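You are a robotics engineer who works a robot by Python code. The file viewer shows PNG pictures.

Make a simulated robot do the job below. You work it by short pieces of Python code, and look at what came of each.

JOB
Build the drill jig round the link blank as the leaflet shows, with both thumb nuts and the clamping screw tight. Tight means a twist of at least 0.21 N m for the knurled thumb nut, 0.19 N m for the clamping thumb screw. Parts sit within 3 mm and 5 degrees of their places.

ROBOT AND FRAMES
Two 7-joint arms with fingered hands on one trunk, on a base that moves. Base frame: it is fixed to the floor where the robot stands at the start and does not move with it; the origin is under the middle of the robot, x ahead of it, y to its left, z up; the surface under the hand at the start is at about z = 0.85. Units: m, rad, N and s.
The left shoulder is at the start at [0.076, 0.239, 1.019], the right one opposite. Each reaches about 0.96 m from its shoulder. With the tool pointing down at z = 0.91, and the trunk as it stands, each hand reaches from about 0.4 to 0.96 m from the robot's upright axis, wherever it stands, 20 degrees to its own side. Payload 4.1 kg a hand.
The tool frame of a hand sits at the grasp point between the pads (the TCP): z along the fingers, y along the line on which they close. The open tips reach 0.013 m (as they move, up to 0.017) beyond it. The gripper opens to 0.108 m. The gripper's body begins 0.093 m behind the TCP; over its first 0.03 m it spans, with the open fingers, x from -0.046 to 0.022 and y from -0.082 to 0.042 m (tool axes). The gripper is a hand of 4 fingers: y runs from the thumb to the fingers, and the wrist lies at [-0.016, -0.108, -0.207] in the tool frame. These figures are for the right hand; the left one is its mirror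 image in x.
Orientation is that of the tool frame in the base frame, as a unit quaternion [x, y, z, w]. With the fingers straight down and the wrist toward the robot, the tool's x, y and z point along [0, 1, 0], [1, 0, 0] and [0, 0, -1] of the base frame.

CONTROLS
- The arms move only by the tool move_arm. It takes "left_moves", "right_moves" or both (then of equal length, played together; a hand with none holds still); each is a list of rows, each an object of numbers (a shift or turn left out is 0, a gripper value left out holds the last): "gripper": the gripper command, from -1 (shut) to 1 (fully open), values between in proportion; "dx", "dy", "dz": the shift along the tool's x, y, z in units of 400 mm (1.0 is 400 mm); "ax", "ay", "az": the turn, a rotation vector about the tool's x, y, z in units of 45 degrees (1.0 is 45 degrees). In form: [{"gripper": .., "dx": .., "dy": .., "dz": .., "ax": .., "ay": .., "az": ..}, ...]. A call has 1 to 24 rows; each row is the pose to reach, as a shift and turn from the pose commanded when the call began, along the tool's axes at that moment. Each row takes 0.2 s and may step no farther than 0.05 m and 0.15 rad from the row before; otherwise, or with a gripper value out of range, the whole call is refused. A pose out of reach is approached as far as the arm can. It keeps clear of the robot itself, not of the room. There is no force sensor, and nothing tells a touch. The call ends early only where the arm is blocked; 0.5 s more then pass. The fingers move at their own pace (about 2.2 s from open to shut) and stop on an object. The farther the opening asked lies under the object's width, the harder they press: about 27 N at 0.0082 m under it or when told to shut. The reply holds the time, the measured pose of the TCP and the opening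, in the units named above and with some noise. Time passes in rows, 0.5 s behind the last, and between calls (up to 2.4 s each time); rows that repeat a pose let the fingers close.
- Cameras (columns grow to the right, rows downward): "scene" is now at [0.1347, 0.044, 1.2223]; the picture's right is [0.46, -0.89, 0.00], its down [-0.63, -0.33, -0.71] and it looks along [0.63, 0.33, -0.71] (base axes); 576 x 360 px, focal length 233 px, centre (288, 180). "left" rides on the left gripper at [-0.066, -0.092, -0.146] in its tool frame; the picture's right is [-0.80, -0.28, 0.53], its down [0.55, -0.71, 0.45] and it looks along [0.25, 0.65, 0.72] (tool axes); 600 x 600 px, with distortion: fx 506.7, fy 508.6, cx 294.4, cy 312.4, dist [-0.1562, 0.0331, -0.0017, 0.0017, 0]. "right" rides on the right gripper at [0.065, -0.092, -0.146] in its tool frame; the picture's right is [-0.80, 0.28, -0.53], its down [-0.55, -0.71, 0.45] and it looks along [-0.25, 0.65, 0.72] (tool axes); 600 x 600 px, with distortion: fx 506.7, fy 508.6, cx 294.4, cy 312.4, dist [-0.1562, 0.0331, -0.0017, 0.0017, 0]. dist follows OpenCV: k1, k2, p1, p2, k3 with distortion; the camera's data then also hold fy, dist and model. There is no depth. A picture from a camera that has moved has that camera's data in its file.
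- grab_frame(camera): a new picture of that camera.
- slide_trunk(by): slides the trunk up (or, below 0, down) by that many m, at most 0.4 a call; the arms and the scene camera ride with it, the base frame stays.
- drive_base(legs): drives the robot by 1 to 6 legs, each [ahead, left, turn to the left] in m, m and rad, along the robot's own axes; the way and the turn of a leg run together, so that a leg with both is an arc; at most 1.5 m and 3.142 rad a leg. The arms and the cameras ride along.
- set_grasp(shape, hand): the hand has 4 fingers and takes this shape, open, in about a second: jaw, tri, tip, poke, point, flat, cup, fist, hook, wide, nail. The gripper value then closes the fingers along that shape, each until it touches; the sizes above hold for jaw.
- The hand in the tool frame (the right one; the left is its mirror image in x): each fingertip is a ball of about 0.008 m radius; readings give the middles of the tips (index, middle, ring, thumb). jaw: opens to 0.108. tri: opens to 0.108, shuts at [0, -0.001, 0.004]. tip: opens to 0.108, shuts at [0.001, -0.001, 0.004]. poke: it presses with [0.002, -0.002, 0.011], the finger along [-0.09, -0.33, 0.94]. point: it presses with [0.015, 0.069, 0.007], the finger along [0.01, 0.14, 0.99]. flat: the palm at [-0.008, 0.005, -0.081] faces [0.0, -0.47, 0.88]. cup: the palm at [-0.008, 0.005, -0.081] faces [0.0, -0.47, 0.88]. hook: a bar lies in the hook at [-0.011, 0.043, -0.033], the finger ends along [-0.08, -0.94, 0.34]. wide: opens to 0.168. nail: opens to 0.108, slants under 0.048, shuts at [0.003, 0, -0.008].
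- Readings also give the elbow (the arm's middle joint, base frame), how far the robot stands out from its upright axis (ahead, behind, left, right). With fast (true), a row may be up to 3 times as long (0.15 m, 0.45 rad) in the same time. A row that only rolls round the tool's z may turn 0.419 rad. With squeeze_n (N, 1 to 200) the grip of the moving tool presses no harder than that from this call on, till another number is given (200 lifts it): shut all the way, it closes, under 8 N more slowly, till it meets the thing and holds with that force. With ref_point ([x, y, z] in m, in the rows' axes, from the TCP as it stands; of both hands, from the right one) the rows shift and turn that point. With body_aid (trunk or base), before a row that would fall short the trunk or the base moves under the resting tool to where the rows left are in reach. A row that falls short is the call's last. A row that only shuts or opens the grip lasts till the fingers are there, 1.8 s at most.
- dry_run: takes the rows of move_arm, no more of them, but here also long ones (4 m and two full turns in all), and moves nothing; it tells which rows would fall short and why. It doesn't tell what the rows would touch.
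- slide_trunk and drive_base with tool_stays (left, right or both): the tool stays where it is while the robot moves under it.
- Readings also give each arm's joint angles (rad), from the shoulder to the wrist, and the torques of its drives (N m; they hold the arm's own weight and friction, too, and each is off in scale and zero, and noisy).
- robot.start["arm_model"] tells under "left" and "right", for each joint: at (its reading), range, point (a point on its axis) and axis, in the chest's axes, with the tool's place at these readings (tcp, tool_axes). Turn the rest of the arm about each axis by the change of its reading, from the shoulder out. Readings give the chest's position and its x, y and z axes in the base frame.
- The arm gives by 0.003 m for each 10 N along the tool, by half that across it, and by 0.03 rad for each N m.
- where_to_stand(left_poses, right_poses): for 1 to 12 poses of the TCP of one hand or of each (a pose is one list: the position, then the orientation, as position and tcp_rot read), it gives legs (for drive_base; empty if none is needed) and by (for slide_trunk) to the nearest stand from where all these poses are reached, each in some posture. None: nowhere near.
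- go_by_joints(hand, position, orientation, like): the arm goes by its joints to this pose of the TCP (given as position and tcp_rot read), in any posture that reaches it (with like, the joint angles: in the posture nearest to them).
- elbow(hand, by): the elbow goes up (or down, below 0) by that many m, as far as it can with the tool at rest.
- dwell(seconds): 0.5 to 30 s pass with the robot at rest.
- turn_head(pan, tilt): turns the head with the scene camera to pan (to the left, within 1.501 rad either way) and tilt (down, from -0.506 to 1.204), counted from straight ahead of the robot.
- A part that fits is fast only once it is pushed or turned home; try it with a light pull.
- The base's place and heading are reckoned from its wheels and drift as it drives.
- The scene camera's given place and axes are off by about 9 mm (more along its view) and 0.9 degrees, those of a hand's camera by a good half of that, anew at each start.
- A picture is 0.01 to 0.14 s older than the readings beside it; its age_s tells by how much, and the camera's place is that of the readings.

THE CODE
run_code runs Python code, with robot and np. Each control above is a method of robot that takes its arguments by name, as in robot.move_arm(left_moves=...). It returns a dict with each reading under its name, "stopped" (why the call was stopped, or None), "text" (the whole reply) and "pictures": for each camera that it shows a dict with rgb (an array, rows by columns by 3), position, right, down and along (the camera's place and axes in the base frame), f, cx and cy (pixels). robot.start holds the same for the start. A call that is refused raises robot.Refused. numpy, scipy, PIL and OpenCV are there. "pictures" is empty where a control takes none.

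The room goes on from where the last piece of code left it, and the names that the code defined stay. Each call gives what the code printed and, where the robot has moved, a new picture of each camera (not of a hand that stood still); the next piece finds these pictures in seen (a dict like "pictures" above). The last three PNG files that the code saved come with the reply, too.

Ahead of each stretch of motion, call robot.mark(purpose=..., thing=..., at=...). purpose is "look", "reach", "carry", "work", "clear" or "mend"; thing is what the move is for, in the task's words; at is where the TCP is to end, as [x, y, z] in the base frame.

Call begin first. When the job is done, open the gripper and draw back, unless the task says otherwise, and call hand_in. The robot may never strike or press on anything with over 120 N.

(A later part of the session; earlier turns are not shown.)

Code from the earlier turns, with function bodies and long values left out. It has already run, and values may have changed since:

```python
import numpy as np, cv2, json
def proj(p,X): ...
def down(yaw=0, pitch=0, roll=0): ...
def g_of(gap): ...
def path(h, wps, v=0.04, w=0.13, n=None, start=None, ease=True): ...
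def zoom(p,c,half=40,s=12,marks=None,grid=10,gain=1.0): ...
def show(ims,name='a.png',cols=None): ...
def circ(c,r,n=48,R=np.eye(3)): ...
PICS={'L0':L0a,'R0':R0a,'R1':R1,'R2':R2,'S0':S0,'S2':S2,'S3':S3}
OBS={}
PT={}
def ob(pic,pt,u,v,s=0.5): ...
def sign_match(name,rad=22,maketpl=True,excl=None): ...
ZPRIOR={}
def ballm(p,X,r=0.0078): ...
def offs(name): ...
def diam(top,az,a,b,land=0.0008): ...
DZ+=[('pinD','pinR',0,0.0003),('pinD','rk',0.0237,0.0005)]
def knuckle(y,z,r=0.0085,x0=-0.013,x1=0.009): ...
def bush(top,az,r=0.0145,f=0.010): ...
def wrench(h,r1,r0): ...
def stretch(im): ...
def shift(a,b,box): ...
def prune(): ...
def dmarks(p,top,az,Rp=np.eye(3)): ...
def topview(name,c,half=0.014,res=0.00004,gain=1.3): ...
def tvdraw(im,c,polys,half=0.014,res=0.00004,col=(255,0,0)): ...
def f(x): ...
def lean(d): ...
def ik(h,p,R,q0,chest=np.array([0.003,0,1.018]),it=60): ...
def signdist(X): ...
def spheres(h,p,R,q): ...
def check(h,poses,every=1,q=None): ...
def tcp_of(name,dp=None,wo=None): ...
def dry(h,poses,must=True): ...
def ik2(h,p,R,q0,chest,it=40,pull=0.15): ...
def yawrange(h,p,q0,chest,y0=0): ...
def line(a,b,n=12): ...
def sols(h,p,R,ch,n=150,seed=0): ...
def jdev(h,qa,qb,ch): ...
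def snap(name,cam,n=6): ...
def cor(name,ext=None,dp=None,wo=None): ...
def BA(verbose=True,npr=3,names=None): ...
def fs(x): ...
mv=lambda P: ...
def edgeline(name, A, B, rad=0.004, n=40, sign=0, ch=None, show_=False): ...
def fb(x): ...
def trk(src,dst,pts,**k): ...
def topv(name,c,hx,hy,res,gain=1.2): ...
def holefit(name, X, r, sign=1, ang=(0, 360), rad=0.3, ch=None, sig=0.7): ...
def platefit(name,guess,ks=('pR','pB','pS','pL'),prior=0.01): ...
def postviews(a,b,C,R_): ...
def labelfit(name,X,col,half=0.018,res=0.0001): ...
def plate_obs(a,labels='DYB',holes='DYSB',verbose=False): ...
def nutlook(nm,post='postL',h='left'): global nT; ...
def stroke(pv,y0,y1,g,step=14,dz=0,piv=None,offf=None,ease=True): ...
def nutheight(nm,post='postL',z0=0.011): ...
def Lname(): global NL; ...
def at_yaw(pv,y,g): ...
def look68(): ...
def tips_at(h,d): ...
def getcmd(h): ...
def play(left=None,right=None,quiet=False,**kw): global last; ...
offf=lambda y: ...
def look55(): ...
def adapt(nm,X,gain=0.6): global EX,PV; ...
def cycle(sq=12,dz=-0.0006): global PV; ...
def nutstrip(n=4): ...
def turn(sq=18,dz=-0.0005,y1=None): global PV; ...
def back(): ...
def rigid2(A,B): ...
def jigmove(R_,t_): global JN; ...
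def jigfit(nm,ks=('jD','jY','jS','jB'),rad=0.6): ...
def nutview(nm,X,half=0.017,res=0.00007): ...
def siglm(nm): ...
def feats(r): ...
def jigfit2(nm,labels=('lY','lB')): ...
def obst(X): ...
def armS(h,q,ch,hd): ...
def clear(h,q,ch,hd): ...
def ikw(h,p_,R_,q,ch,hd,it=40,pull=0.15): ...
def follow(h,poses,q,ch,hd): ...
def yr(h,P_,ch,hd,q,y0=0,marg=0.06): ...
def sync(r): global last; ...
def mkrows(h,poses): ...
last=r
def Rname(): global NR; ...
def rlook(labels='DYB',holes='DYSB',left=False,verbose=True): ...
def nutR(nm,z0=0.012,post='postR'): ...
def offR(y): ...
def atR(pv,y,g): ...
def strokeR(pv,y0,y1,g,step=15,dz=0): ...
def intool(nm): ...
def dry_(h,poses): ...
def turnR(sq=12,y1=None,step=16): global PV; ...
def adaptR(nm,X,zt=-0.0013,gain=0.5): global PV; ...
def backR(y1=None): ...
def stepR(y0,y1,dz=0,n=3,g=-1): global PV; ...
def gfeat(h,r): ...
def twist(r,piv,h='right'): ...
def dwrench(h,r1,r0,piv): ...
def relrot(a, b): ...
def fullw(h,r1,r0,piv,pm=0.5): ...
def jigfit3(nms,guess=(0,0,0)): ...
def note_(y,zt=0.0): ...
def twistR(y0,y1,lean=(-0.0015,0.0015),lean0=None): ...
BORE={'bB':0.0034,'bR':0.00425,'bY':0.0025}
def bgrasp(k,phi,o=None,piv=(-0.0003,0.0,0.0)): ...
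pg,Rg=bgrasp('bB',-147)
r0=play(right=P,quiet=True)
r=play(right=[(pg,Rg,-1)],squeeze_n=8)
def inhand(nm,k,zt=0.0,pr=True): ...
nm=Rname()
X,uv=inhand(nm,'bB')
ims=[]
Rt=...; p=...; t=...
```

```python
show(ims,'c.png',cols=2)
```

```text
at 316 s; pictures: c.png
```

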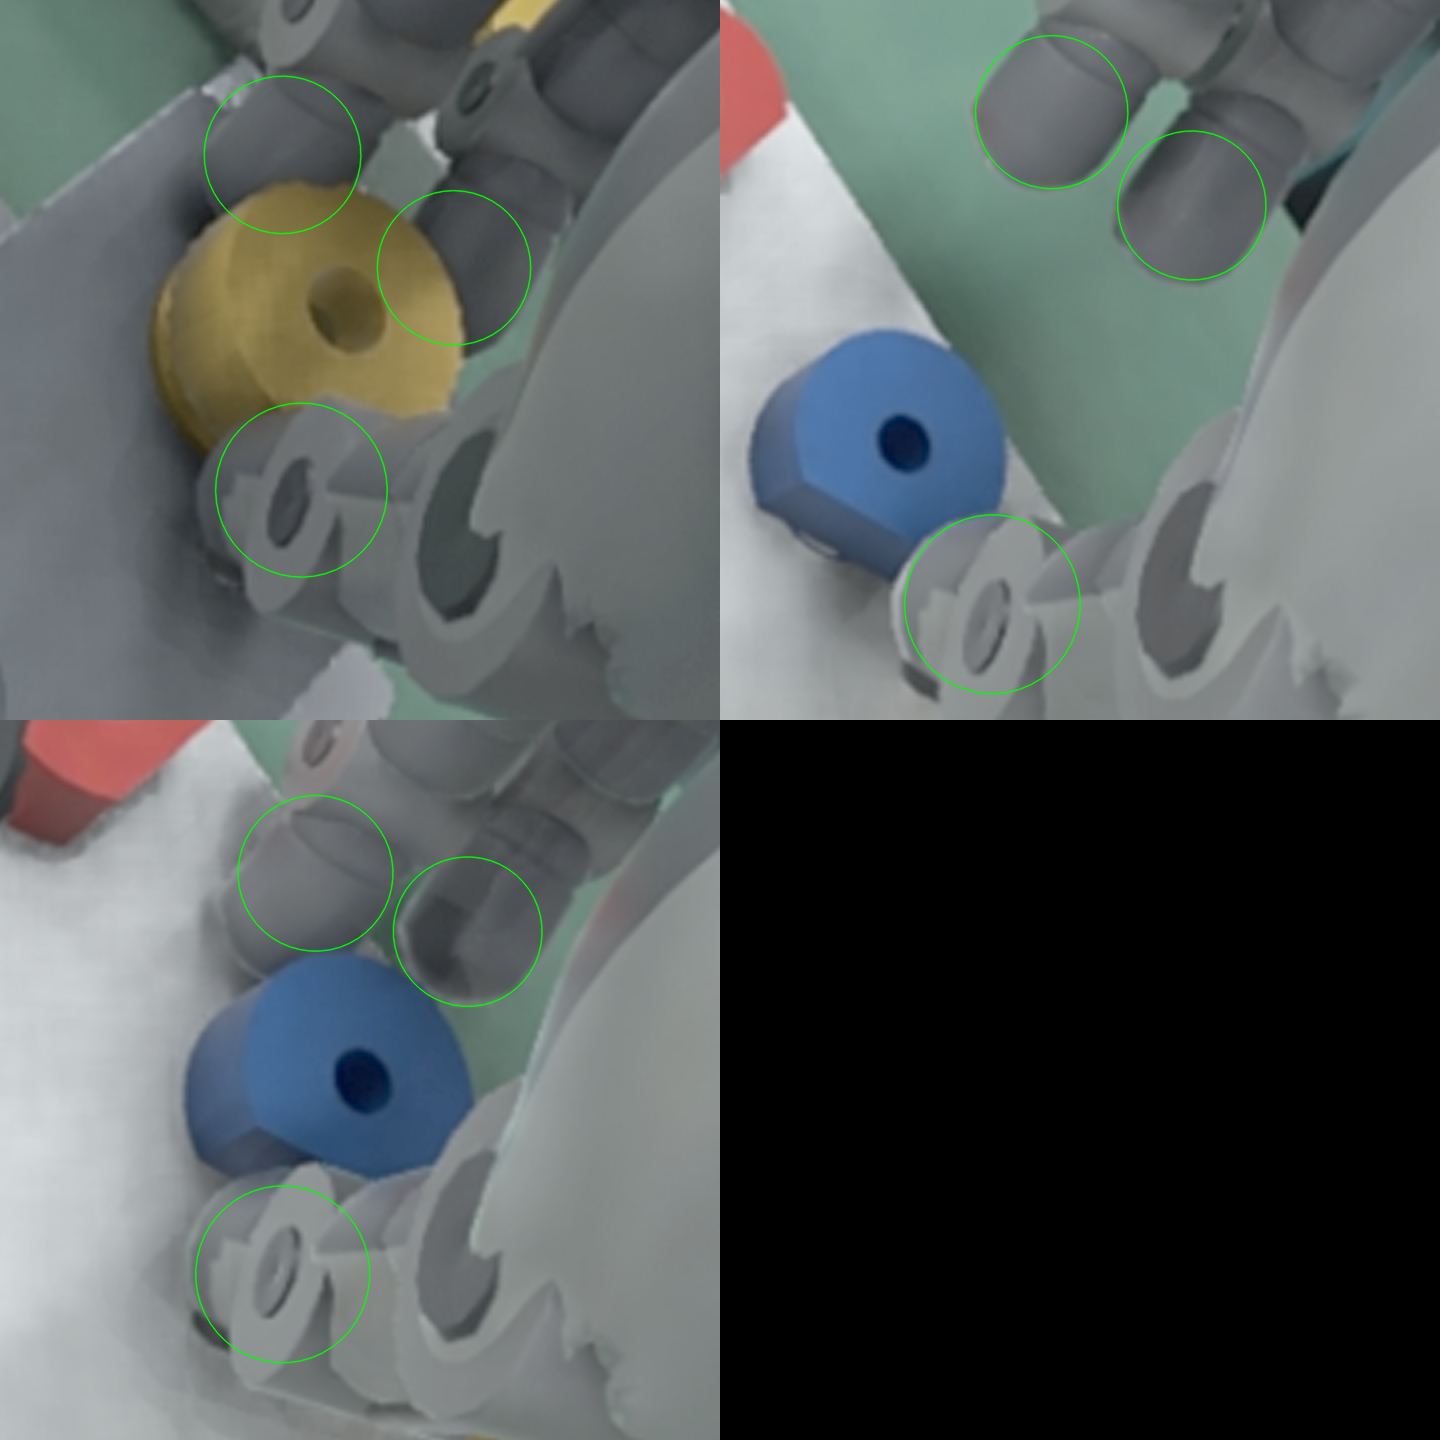

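```python
robot.mark(purpose='carry',thing='blue bush',at=[0.4493,0.1709,0.943])
r=play(right=[(pg+[0,0,0.0015],Rg,-1),(pg+[0,0,0.003],Rg,-1),(pg+[0,0,0.003],Rg,-1)],squeeze_n=8)
print(r['right_fingertips'],wrench('right',r,r0))
robot.grab_frame(camera='right');nm=Rname();snap(nm,'right');X,uv=inhand(nm,'bB')
def hview(nm,k,X,az,half=90,s=5):
    p=cor(nm);t,Rt=tcp_of(nm);ft=np.array(PICS[nm]['r']['right_fingertips'])[[0,1,3]]
    return zoom(p,proj(p,X).ravel(),half,s,marks=[proj(p,bush(X,az,0.013,0.0095)),proj(p,bush(X-[0,0,0.015],az,0.013,0.0095))]+[(ballm(p,t+Rt@np.array(x)),(0,255,0)) for x in ft],grid=0,gain=1.5)
show([hview(nm,'bB',X,33)],'d.png')
```

```text
right t 316.7 pos [ 0.4594 -0.0324  0.8872] err mm [ 0.1 -0.6 -0.1] rot err deg [-0.2  0.1  0. ] gap 0.0195 
   q [1.312, 0.602, -1.745, 1.477, -1.328, 1.573, 0.52] tau [25.14, 7.96, 12.72, -0.24, 0.75, 0.24, 0.22] stopped None
[[0.0104, 0.0152, 0.0051], [-0.0099, 0.0222, 0.0042], [-0.027, -0.0068, -0.0675], [0.0, -0.0171, 0.0028]] (array([-1.5132, -2.2733, -5.1392]), array([ 0.4847, -0.0607, -0.1632]))
R83 bore px [298.4 414.4] in tool [-1.48 -0.84 -0.01] r 3.19 0.03 world [ 0.458  -0.031   0.8854]
at 317 s; pictures: scene, right, d.png
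```

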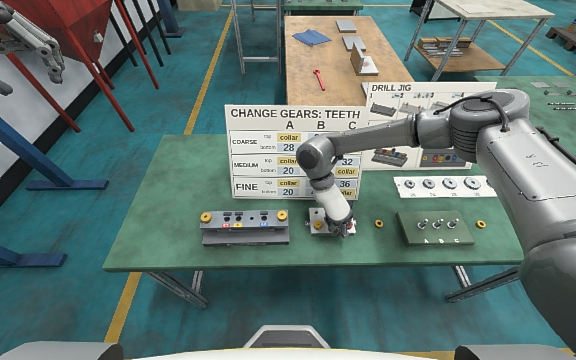

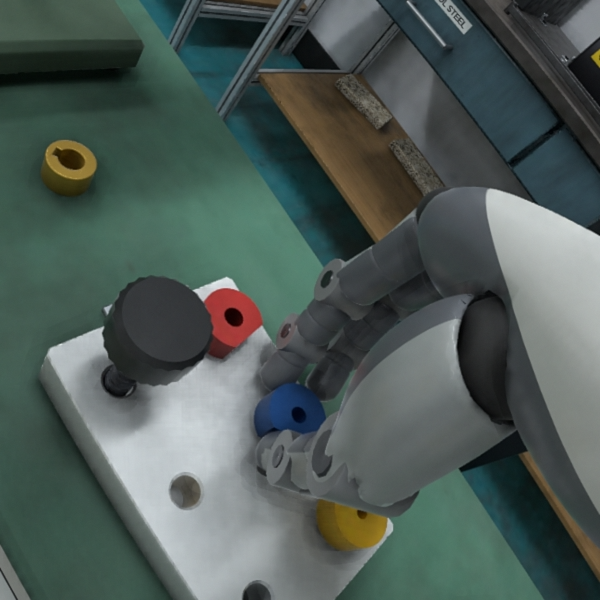

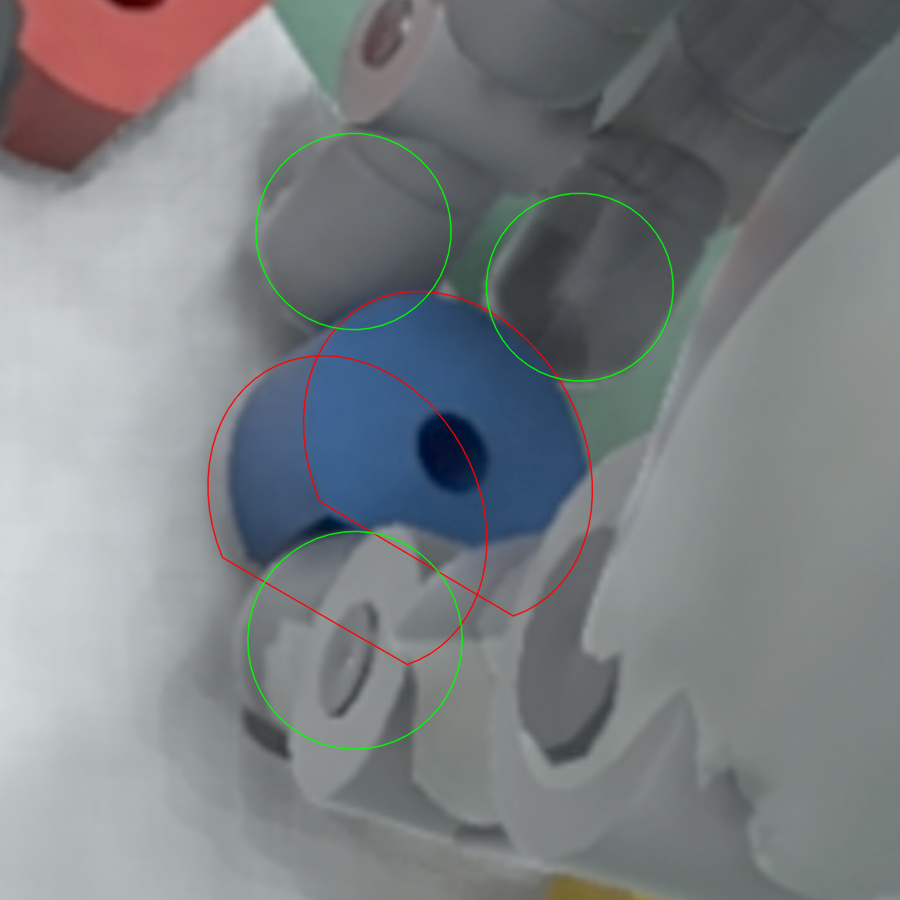

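```python
p=cor('R80');ims=[]
for k,az in (('bB',33),('bR',103.5)):
    ims.append(zoom(p,proj(p,PT[k]-[0,0,0.006]),45,10,marks=[proj(p,bush(PT[k],az,0.013,0.0095)),(proj(p,bush(PT[k]-[0,0,0.012],az,0.013,0.0095)),(0,255,0)),(proj(p,bush(PT[k]-[0,0,0.015],az,0.013,0.0095)),(255,255,0))],grid=0,gain=1.3))
show(ims,'e.png')
for a in ('R80','R79'):
  for k in ('pinD','pinR'):
    for z in (0.868,0.8707):
        X0=np.r_[PT[k][:2],z];u=proj(cor(a),X0)
        if u.min()>15 and u.max()<585:
            X,r_,e,uv=holefit(a,X0,0.0065,rad=0.4);print(a,k,z,np.round(X,4),round(r_*1e3,2),round(e,2),np.round(uv,1))
print(ZPRIOR,DZ)
```

```text
R80 pinD 0.868 [ 0.5052 -0.0296  0.868 ] 5.71 0.11 [151.4 504.7]
R80 pinD 0.8707 [ 0.5061 -0.0297  0.8707] 5.63 0.1 [151.4 504.7]
R79 pinD 0.868 [ 0.5048 -0.0295  0.868 ] 5.67 0.5 [323.7 261.8]
R79 pinD 0.8707 [ 0.5044 -0.0262  0.8707] 5.62 0.46 [323.7 261.8]
R79 pinR 0.868 [0.5028 0.0155 0.868 ] 5.52 0.04 [285.5 287.4]
R79 pinR 0.8707 [0.5024 0.0183 0.8707] 5.46 0.06 [285.5 287.4]
{'o_signBL': (0.853, 0.004), 'lD': (np.float64(0.9227714502163855), 0.0003), 'lY': (np.float64(0.922775923218118), 0.0003), 'lB': (np.float64(0.922819928612764), 0.0003), 'jD': (np.float64(0.9217816151662478), 0.0003), 'jY': (np.float64(0.9217830625054814), 0.0003), 'jS': (np.float64(0.9216864245202347), 0.0003), 'jB': (np.float64(0.9216241739232275), 0.0003), 'jD55': (np.float64(0.9217989002935135), 0.0003), 'jY55': (np.float64(0.9217956218634138), 0.0003), 'postL': (np.float64(0.9317602832702508), 0.0003), 'postR': (np.float64(0.9315327404667728), 0.0003), 'hL': (np.float64(0.8716218445611607), 0.0003), 'hR': (np.float64(0.8715457667077178), 0.0003), 'baseBR': (np.float64(0.8714147198602253), 0.0003), 'J1_lD': (0.922, 0.001), 'J1_lY': (0.922, 0.001), 'J1_lB': (0.922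, 0.001), 'J1_jD': (0.922, 0.001), 'J1_jY': (0.922, 0.001), 'J1_jS': (0.922, 0.001), 'J1_jB': (0.922, 0.001), 'J1_jD55': (0.9218, 0.0003), 'J1_jY55': (0.9218, 0.0003), 'J2_postL': (np.float64(0.931760283270251), 0.0003), 'J2_postR': (np.float64(0.9315336121197132), 0.0003), 'J2_hL': (np.float64(0.8716218445611608), 0.0003), 'J2_hR': (np.float64(0.8715457667077179), 0.0003), 'J2_baseBR': (np.float64(0.8714147198602255), 0.0003), 'J2_lD': (np.float64(0.9228051610762187), 0.0003), 'J2_lY': (np.float64(0.9227833170274874), 0.0003), 'J2_lB': (np.float64(0.9227614781944232), 0.0003), 'J2_jD': (np.float64(0.9217440791749044), 0.0003), 'J2_jY': (np.float64(0.9217371148265684), 0.0003), 'J2_jS': (np.float64(0.9217343020133761), 0.0003), 'J2_jB': (np.float64(0.9217181652958002), 0.0003), 'J2_jD55': (np.float64(0.9217989002935136), 0.0003), 'J2_jY55': (np.float64(0.9217956218634139), 0.0003), 'J3_postL': (np.float64(0.931760283270251), 0.0003), 'J3_postR': (np.float64(0.9315336121197132), 0.0003), 'J3_hL': (np.float64(0.8716218445611608), 0.0003), 'J3_hR': (np.float64(0.8715457667077179), 0.0003), 'J3_baseBR': (np.float64(0.8714147198602255), 0.0003), 'J3_lD': (np.float64(0.9228051610762187), 0.0003), 'J3_lY': (np.float64(0.9227833170274874), 0.0003), 'J3_lB': (np.float64(0.9227614781944232), 0.0003), 'J3_jD': (np.float64(0.9217440791749044), 0.0003), 'J3_jY': (np.float64(0.9217371148265684), 0.0003), 'J3_jS': (np.float64(0.9217343020133761), 0.0003), 'J3_jB': (np.float64(0.9217181652958002), 0.0003), 'J3_jD55': (np.float64(0.9217989002935136), 0.0003), 'J3_jY55': (np.float64(0.9217956218634139), 0.0003), 'nut2': (0.8631, 0.0005), 'lfoot': (0.849, 0.001), 'J4_postL': (np.float64(0.9317602832702508), 0.0003), 'J4_postR': (np.float64(0.9315336121197131), 0.0003), 'J4_hL': (np.float64(0.8716218445611607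), 0.0003), 'J4_hR': (np.float64(0.8715457667077178), 0.0003), 'J4_baseBR': (np.float64(0.8714147198602253), 0.0003), 'J4_lD': (np.float64(0.9228214393078921), 0.0003), 'J4_lY': (np.float64(0.9227832820932388), 0.0003), 'J4_lB': (np.float64(0.9227612583957688), 0.0003), 'J4_jD': (np.float64(0.9217710477740304), 0.0003), 'J4_jY': (np.float64(0.9217417004397358), 0.0003), 'J4_jS': (np.float64(0.921734309203787), 0.0003), 'J4_jB': (np.float64(0.9217181301582575), 0.0003), 'J4_jD55': (np.float64(0.9217989002935135), 0.0003), 'J4_jY55': (np.float64(0.9217956218634138), 0.0003), 'nutL': (np.float64(0.9384070758101724), 0.0003)} [('bY', 'bB', 0, 0.0003), ('bY', 'bR', 0, 0.0003), ('pinD', 'pinR', 0, 0.0003), ('pinD', 'rk', 0.0237, 0.0005), ('blA', 'blB', 0, 0.0003), ('blC1', 'blB', 0, 0.0003), ('blC2', 'blB', 0, 0.0003), ('b9L', 'b9R', 0, 0.001), ('pR', 'pB', 0, 0.0002), ('pR', 'pS', 0, 0.0002), ('pR', 'pY', 0, 0.0002), ('pR', 'pD', 0, 0.0002), ('pR', 'pL', 0, 0.0002), ('J1_hL', 'J1_hR', 0, 0.0003), ('J1_hR', 'J1_baseBR', 0, 0.0005), ('J1_lY', 'J1_lD', 0, 0.0002), ('J1_lY', 'J1_lB', 0, 0.0002), ('J1_jY', 'J1_jD', 0, 0.0002), ('J1_jY', 'J1_jS', 0, 0.0002), ('J1_jY', 'J1_jB', 0, 0.0002)]
at 317 s; pictures: e.png
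```

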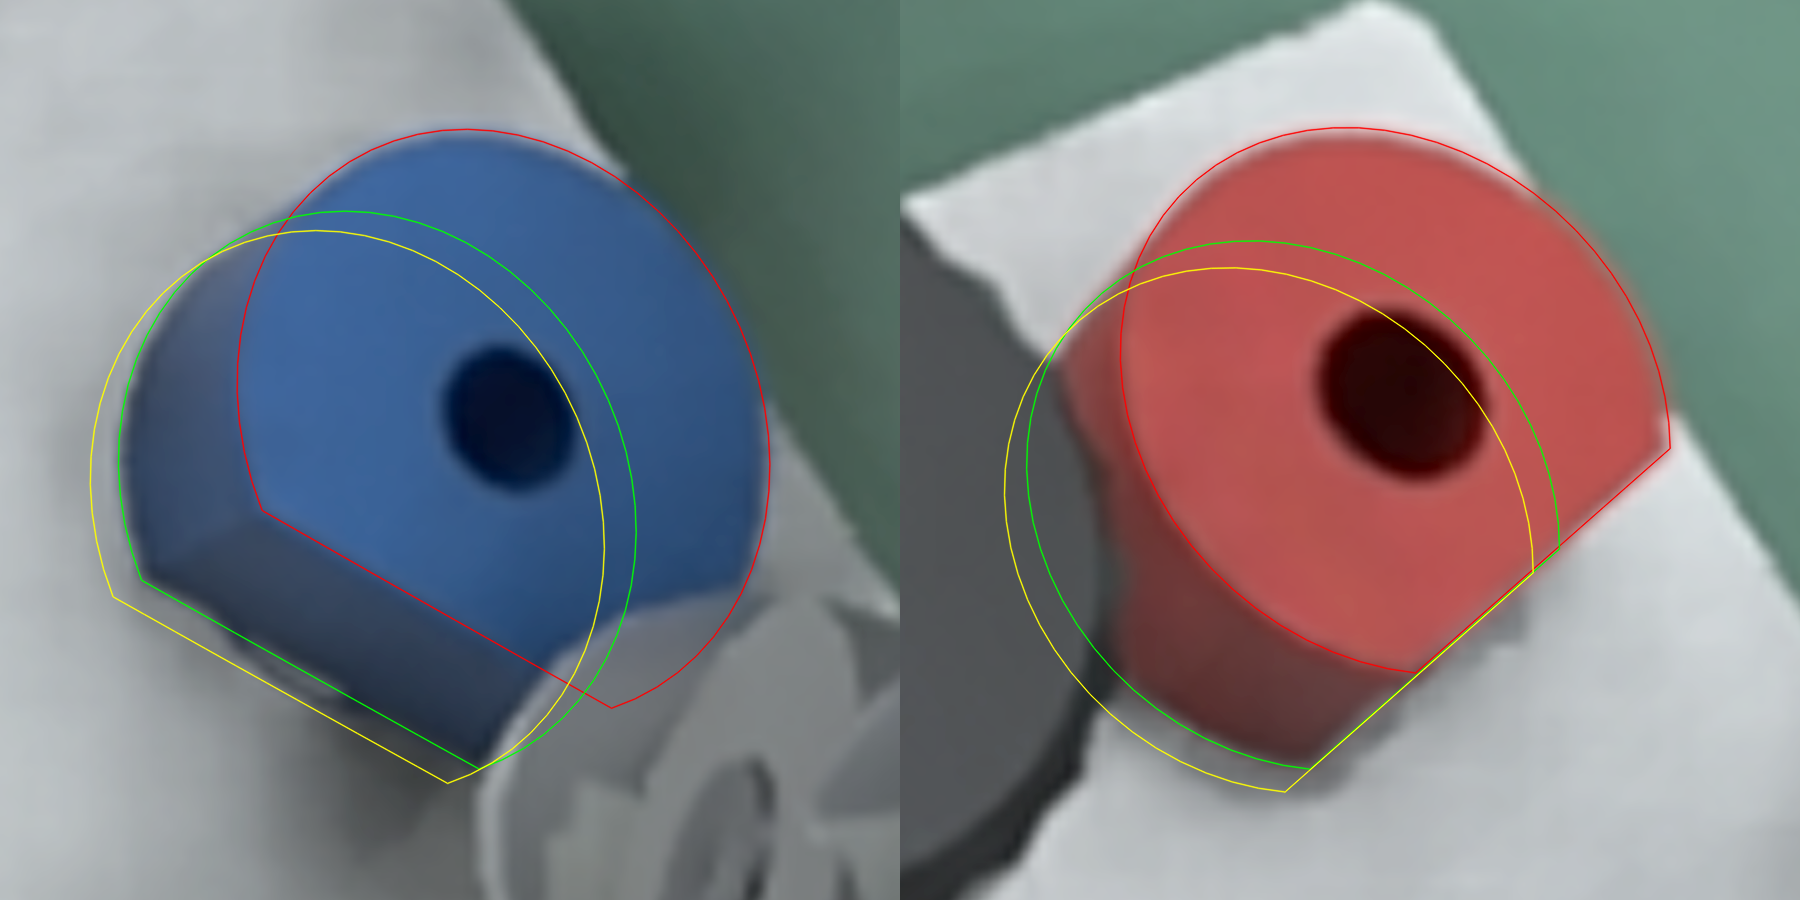

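```python
robot.mark(purpose='mend',thing='blue bush: grip anew with all three tips',at=[0.457,-0.032,0.8845])
pg2=pg+[0,0,0.0015]
r=play(right=[(pg2,Rg,-1),(pg2,Rg,g_of(0.030))],squeeze_n=10,quiet=True);r0=r
print(r['right_fingertips'])
robot.grab_frame(camera='right');nm=Rname();snap(nm,'right')
X,r_,e,uv=holefit(nm,PT['bR'],BORE['bR']*0.95,rad=0.5);ob(nm,'bR',*uv,0.4)
def rackobs(nm):
    for k,kk in (('pinD','rkD'),('rk','rkR')):
        X0=PT.get(kk,np.r_[PT[k][:2],0.868]);u=proj(cor(nm),circ(X0,0.008,8))
        if u.min()>2 and u.max()<597:
            X,r_,e,uv=holefit(nm,X0,0.0056,rad=0.3)
            if e<0.15 and abs(r_-0.0056)<0.0003: ob(nm,kk,*uv,0.7);PT.setdefault(kk,X);ZPRIOR.setdefault(kk,(0.868,0.0005));print('  ',nm,kk,np.round((X-X0)*1e3,1))
for a in ('R80',nm): rackobs(a)
BA(names=['bR','rkD'],npr=1);t,Rt=tcp_of(nm);print('tcp',np.round(t,4),offs(nm)*1e3)
X,uv=inhand(nm,'bB',zt=t[2]-PT['bB'][2])
c=X;show([tvdraw(topview(nm,c,0.018,0.00006),c,[bush(c,33,0.013,0.0095),circ(c,BORE['bB'])],0.018,0.00006),hview(nm,'bB',X,33,75,4)],'d.png')
```

```text
[[0.0097, 0.0197, 0.0048], [-0.0098, 0.0227, 0.0035], [-0.027, -0.0068, -0.0675], [-0.001, -0.0219, 0.0029]]
   R80 rkD [-0.1  0.1  0. ]
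   R84 rkD [-0.6 -0.3  0. ]
epoch 3 [-0.1  0.2  0.7 -1.3  0.8 -0.2] sd [0.7 0.8 1.  0.3 0.3 0.3]
R84 2 rms 0.03 dp [-0.5 -0.2 -0.  -0.2  0.4 -0. ] []
bR [ 0.4589 -0.0767  0.8829] [0.3 0.2 0.4]
rkD [ 0.5051 -0.0296  0.868 ] [0.5 0.3 0.5]
tcp [ 0.4568 -0.0333  0.8837] [2.4401 1.4685 2.1873]
R84 bore px [295.6 416.6] in tool [-1.07 -1.79  0.82] r 3.21 0.02 world [ 0.4578 -0.0314  0.8828]
at 318 s; pictures: scene, right, d.png
```

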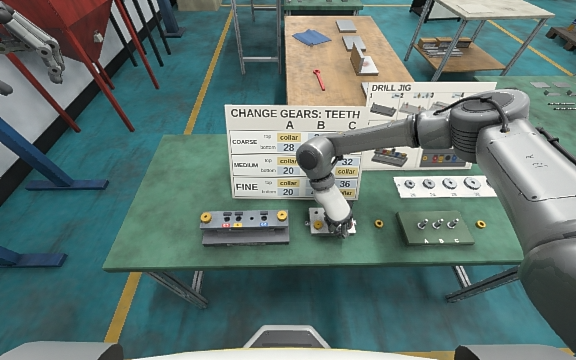

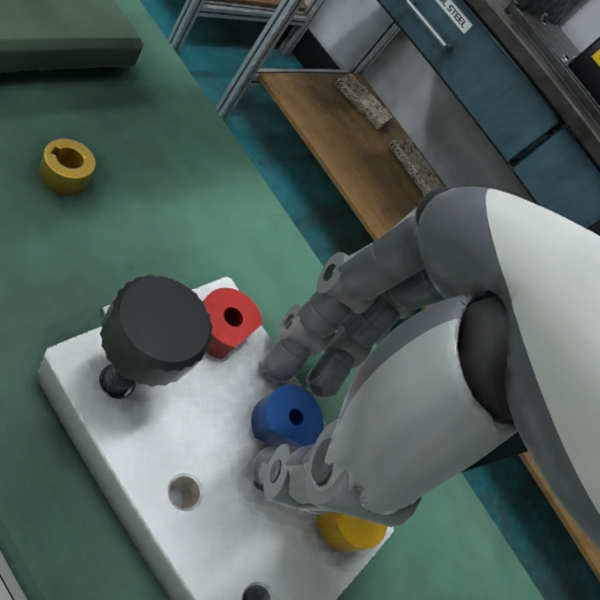

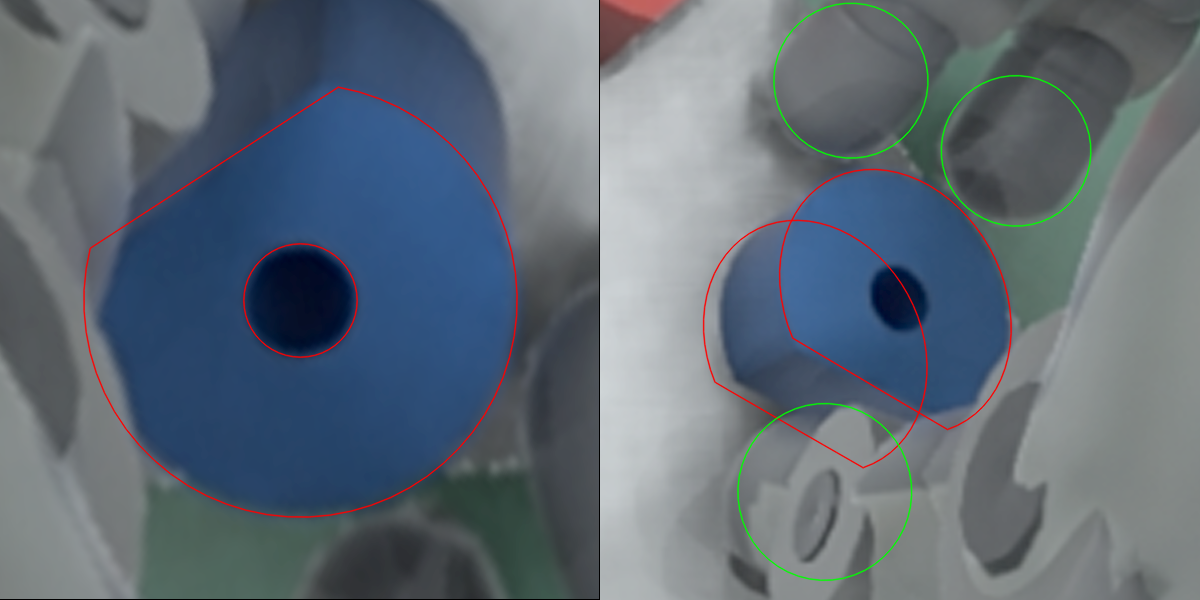

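```python
Rg=down(-143);pg3=pg2+[0.0005,0.0013,0.0007]
r0=play(right=[(pg3,Rg,g_of(0.030))],quiet=True)
r=play(right=[(pg3,Rg,-1),(pg3,Rg,-1),(pg3,Rg,-1)],squeeze_n=10)
print(r0['right_fingertips'],r['right_fingertips'],wrench('right',r,r0))
robot.grab_frame(camera='right');nm=Rname();snap(nm,'right')
X,r_,e,uv=holefit(nm,PT['bR'],BORE['bR']*0.95,rad=0.5);ob(nm,'bR',*uv,0.4);rackobs(nm)
BA(verbose=False);t,Rt=tcp_of(nm);print('tcp',np.round(t,4),offs(nm)*1e3)
X,uv=inhand(nm,'bB',zt=t[2]-PT['bB'][2])
def hview(nm,k,X,az,half=90,s=5):
    p=cor(nm);t,Rt=tcp_of(nm);ft=np.array(PICS[nm]['r']['right_fingertips'])[[0,1,3]]
    return zoom(p,proj(p,X).ravel(),half,s,marks=[proj(p,bush(X,az,0.013,0.0095)),proj(p,bush(X-[0,0,0.012],az,0.013,0.0095))]+[(ballm(p,t+Rt@np.array(x)),(0,255,0)) for x in ft],grid=0,gain=1.5)
c=X;show([tvdraw(topview(nm,c,0.018,0.00006),c,[bush(c,37,0.013,0.0095),circ(c,BORE['bB'])],0.018,0.00006),hview(nm,'bB',X,37,75,4)],'d.png')
```

```text
right t 321.0 pos [ 0.4598 -0.0304  0.8868] err mm [0.  0.1 0.3] rot err deg [-0.2  0.4 -0.2] gap 0.018 
   q [1.323, 0.586, -1.754, 1.477, -1.347, 1.587, 0.482] tau [24.85, 8.68, 12.5, -0.33, 0.69, 0.25, 0.26] stopped None
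[[0.0097, 0.0234, 0.0038], [-0.0103, 0.0213, 0.0038], [-0.0271, -0.0078, -0.063], [-0.0012, -0.0232, 0.0023]] [[0.0094, 0.0171, 0.0033], [-0.0097, 0.0162, 0.0035], [-0.0268, -0.0076, -0.0695], [0.0, -0.0143, 0.0033]] (array([-1.4191, -1.0473, -0.1755]), array([ 0.2658, -0.232 , -0.0664]))
   R85 rkD [ 0.5 -0.7  0. ]
tcp [ 0.4585 -0.0311  0.8842] [1.2544 0.519  2.2939]
R85 bore px [294.1 410.1] in tool [0.04 0.73 1.48] r 3.25 0.04 world [ 0.458  -0.0315  0.8828]
at 321 s; pictures: scene, right, d.png
```

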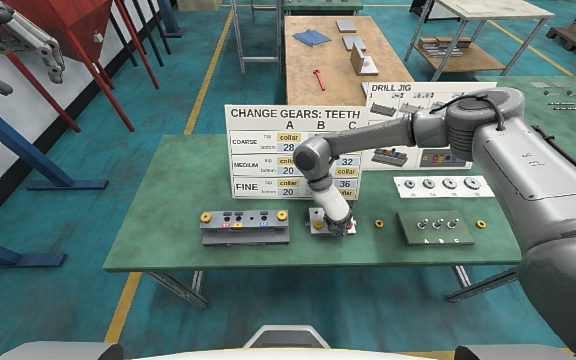

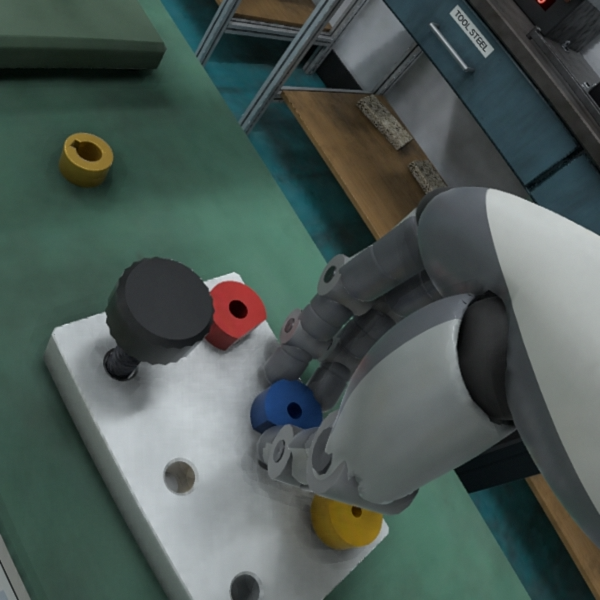

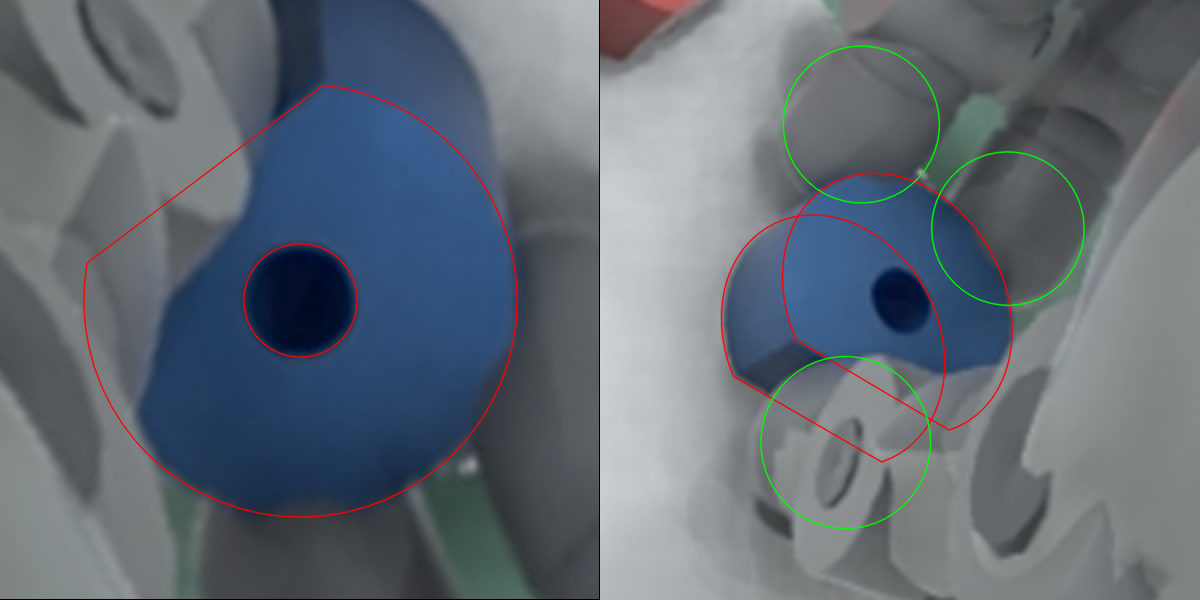

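```python
robot.mark(purpose='carry',thing='blue bush',at=[0.4493,0.1709,0.944])
PHI=-176.7;Rj=down(PHI);bT=np.array([0.0,0.0008,0.0015])
oJ=np.array([0.002,0.0,0.002])
hovB=PT['jB']+oJ-Rj@bT+[0,0,0.012+0.036]
P=path('right',[(pg3+[0,0,0.03],Rg,-1)],v=0.008,ease=True)
P+=path('right',[(pg3+[0,0.015,0.075],down(-148),-1),(np.array([0.455,0.085,0.995]),down(-165),-1),(hovB+[0,-0.012,0.016],down(-175),-1),(hovB,Rj,-1)],v=0.028,start=P[-1])
dry_('right',P);print(len(P),hovB)
r=play(right=P,squeeze_n=10)
print(r['right_fingertips'])
robot.grab_frame(camera='right');nm=Rname();snap(nm,'right');ln=Lname();snap(ln,'left');snap('S35','scene')
X,uv=inhand(nm,'bB',zt=0.0015)
L=cor(ln);show([hview(nm,'bB',X,3.3,110,4),zoom(L,proj(L,X-[0,0,0.025]),55,8,grid=0,gain=1.3)],'d.png')
```

```text
16 [0.4521 0.1709 0.9731]
right t 324.7 pos [0.452  0.1708 0.9741] err mm [-0.1 -0.1  1. ] rot err deg [-0.   0.3  0. ] gap 0.0188 
   q [1.436, 0.312, -1.609, 1.262, -0.991, 1.492, 1.059] tau [26.32, 7.84, 14.41, -0.48, 0.95, -0.06, 0.28] stopped None
[[0.0094, 0.0171, 0.0033], [-0.0097, 0.0162, 0.0035], [-0.0264, -0.0039, -0.0705], [-0.0002, -0.015, 0.0021]]
R86 bore px [294.1 410.7] in tool [-0.05  0.51  1.5 ] r 3.25 0.04 world [0.4484 0.1692 0.9689]
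at 325 s; pictures: scene, right, d.png
```

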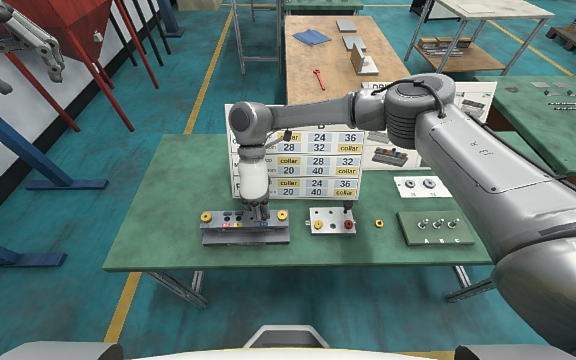

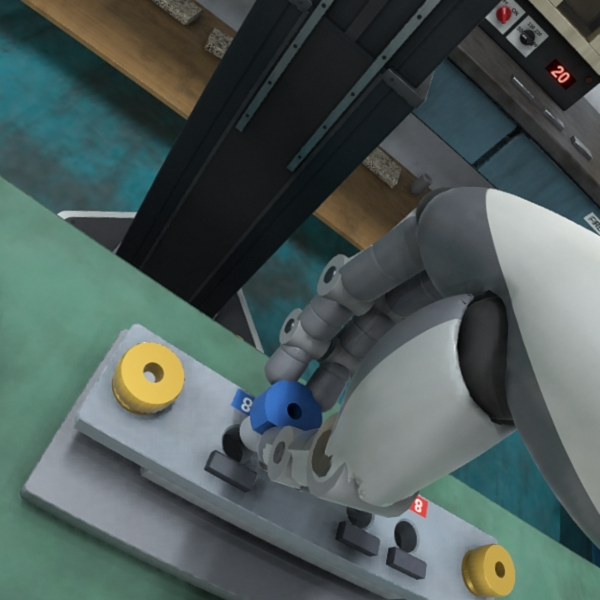

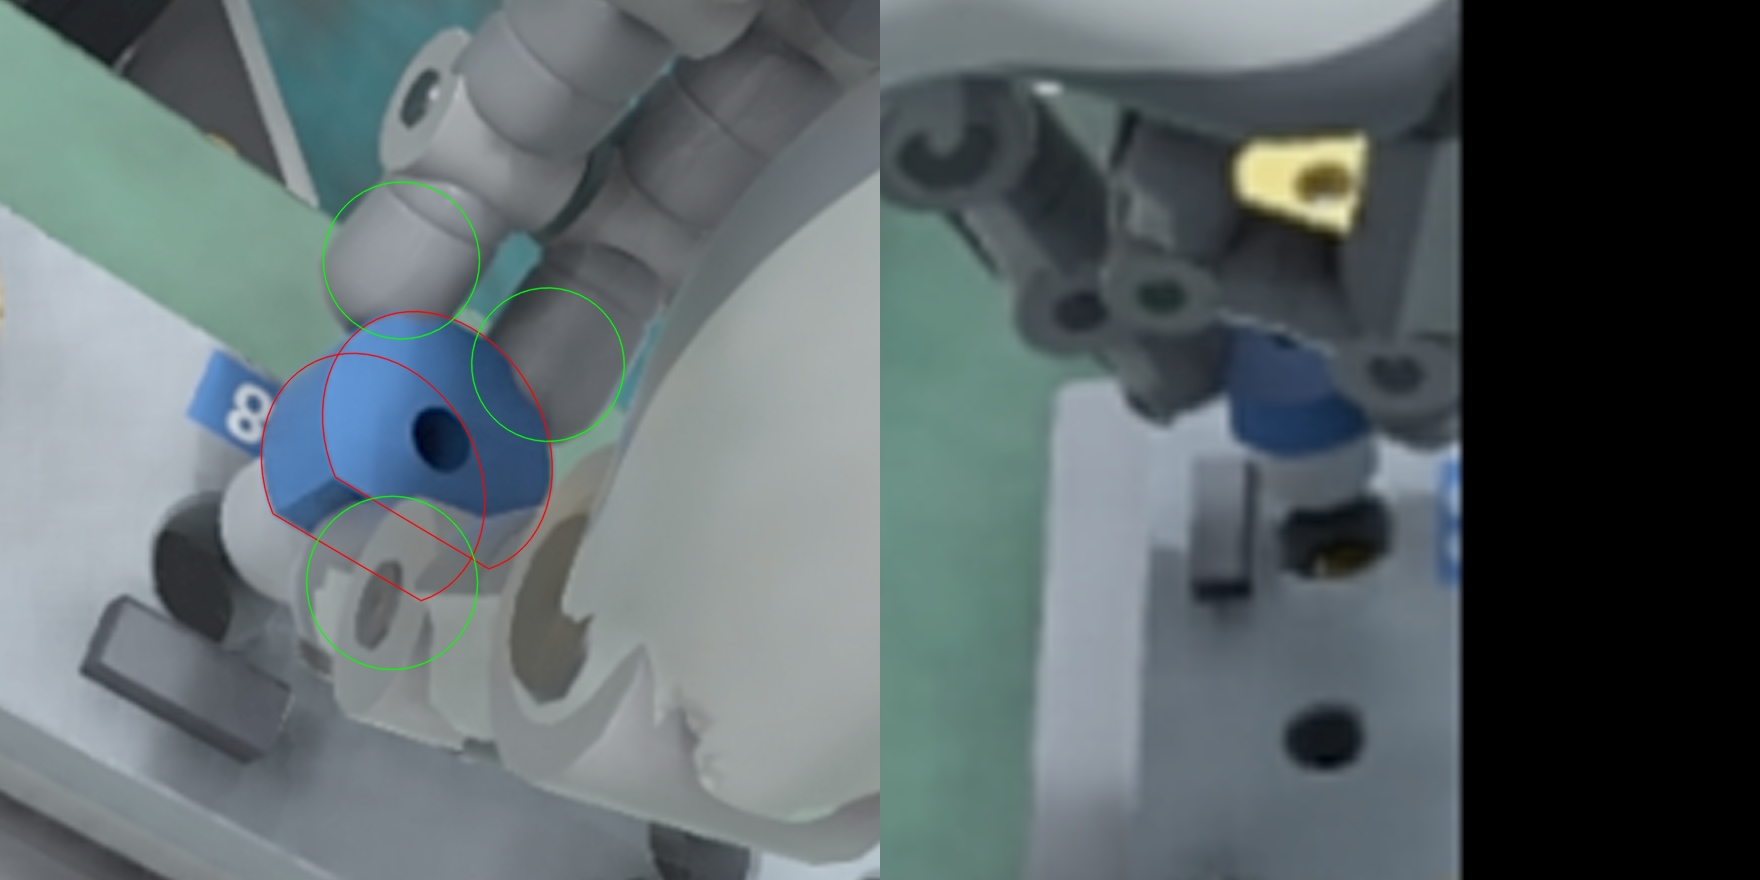

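```python
def nutobs(a,ks=('nutL','nutR')):
    got=[]
    for k in ks:
        X0=PT[k];p=cor(a);u=proj(p,circ(X0,0.007,8))
        if u.min()<2 or u.max()>597: continue
        X,r_,e,uv=holefit(a,X0,0.0043,rad=0.5,ch=[0.5,0.5,-1]);X,r_,e,uv=holefit(a,X,0.0043,rad=0.25,ch=[0.6,0.6,-0.2])
        print('  ',a,k,np.round((X-X0)*1e3,1),round(r_*1e3,2),round(e,2))
        if abs(r_-0.0043)<0.0004 and e<0.15: ob(a,k,*uv,0.7);got.append(k)
    return got
PT['nutR']=np.r_[PT['postR'][:2],0.9377]
for a in ('L46',ln):
    sign_match(a,maketpl=False)
    for k in ['sgA0','sgB1','sgB2','sgB3','sgH1','sgbot1']: OBS.pop((a,k),None)
print(plate_obs('L46','','DYSB',verbose=True),plate_obs(ln,'','DYS',verbose=True),plate_obs(nm,'','D',verbose=True))
print(nutobs('L46',('nutR',)),nutobs(nm),nutobs('R79',('nutR',)))
print([b for a,b in OBS if a=='R79'])
BA(names=['nutL','nutR','jB','jS','jY','jD','postR'],npr=3)
p=cor(nm);print(offs(nm)*1e3)
mk=[proj(p,circ(PT[k],0.008)) for k in ('jB','jY','jD')]+[proj(p,circ(PT[k],r_)) for k in ('nutL','nutR') for r_ in (0.0043,0.0135)]
show([zoom(p,(200,420),110,4,marks=mk,grid=0,gain=1.3),zoom(p,(430,530),110,4,marks=mk,grid=0,gain=1.3)],'d.png')
```

```text
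L46 D [ 1.1 -1.2  0. ] 8.06 0.08
L46 Y [ 1.3 -1.2  0. ] 8.09 0.08
L46 S [ 1.4 -1.4  0. ] 5.06 0.05
L46 B [ 1.2 -1.7  0. ] 8.07 0.09
L47 D [-0.2 -1.4  0. ] 8.1 0.13
L47 Y [-0.  -1.7  0. ] 8.28 0.13
L47 S [ 0.3 -1.8  0. ] 5.33 0.1
R86 D [-0.8 -1.5  0. ] 8.03 0.05
['jD', 'jY', 'jS', 'jB'] ['jS'] ['jD']
   L46 nutR [ 0.5 -2.3  0. ] 3.83 0.06
   R86 nutL [-1.2 -1.4  0. ] 4.22 0.04
   R86 nutR [-1.7 -1.1  0. ] 4.34 0.02
   R79 nutR [-0.9 -0.3  0. ] 4.3 0.05
[] ['nutL', 'nutR'] ['nutR']
['sgA3', 'sgA4', 'sgA5', 'sgB3', 'sgB4', 'sgB5', 'sgC4', 'nutR']
epoch 3 [-0.1  0.2  0.8 -1.3  0.8 -0.2] sd [0.7 0.8 1.  0.2 0.3 0.2]
R85 2 rms 0.09 dp [-0.2  0.6 -0.   0.5  0.1 -0.1] []
R86 3 rms 0.10 dp [-0.8  0.4 -0.2  0.2  0.5 -0.2] []
L47 8 rms 0.15 dp [-1.1 -0.6  0.1 -0.2  0.4 -0.1] []
nutL [0.4399 0.3289 0.9384] [0.8 1.1 0.3]
nutR [0.452  0.1195 0.9377] [0.4 0.6 0.8]
jB [0.4493 0.1707 0.9217] [0.4 0.4 0.3]
jS [0.4474 0.2056 0.9217] [0.4 0.4 0.3]
jY [0.4451 0.2425 0.9218] [0.4 0.4 0.3]
jD [0.4432 0.2738 0.9217] [0.5 0.7 0.3]
[2.6523 1.1999 2.7155]
at 325 s; pictures: d.png
```

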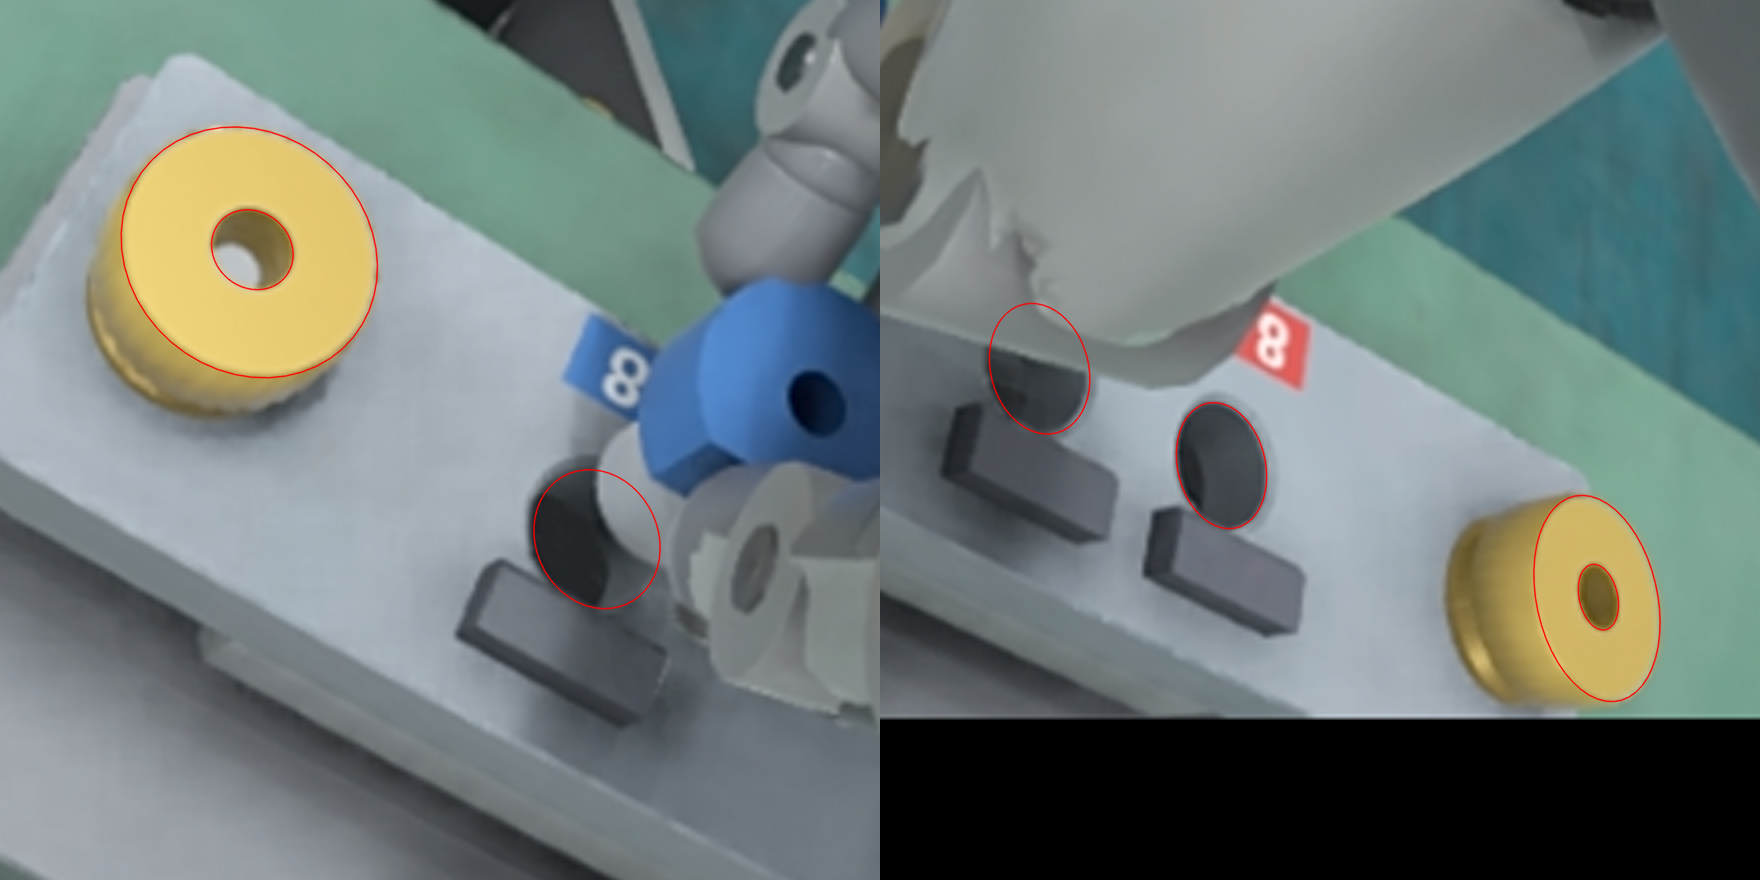

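```python
X,uv=inhand(nm,'bB',zt=0.0015)
p=cor(nm);L=cor(ln)
def bmarks(p,X,az,Rt=np.eye(3),ds=((0.012,0.008),(0.028,0.008),(0.032,0.007))):
    f=lambda Q:(Q-X)@Rt.T+X
    m=[proj(p,f(bush(X,az,0.013,0.0095))),proj(p,f(bush(X-[0,0,0.012],az,0.013,0.0095)))]
    for (d,r_),col in zip(ds[1:],((0,255,0),(255,255,0))): m.append((proj(p,f(circ(X-[0,0,d],r_))),col))
    return m
hm=lambda p,k:[(proj(p,circ(PT[k],0.008)),(0,255,255)),(proj(p,circ(PT[k]+[0,0,0.001],0.009)),(0,255,255))]
show([zoom(p,proj(p,X-[0,0,0.03]),45,10,marks=bmarks(p,X,3.3)+hm(p,'jB'),grid=0,gain=1.2),zoom(L,proj(L,X-[0,0,0.028]),25,18,marks=bmarks(L,X,3.3)+hm(L,'jB'),grid=0,gain=1.2),zoom(p,proj(p,X-[0,0,0.03]),45,10,grid=0,gain=1.2),zoom(L,proj(L,X-[0,0,0.028]),25,18,grid=0,gain=1.2)],'d.png',cols=2)
```

```text
R86 bore px [294.1 410.7] in tool [-0.1   0.49  1.5 ] r 3.25 0.04 world [0.4489 0.1698 0.9689]
at 325 s; pictures: d.png
```

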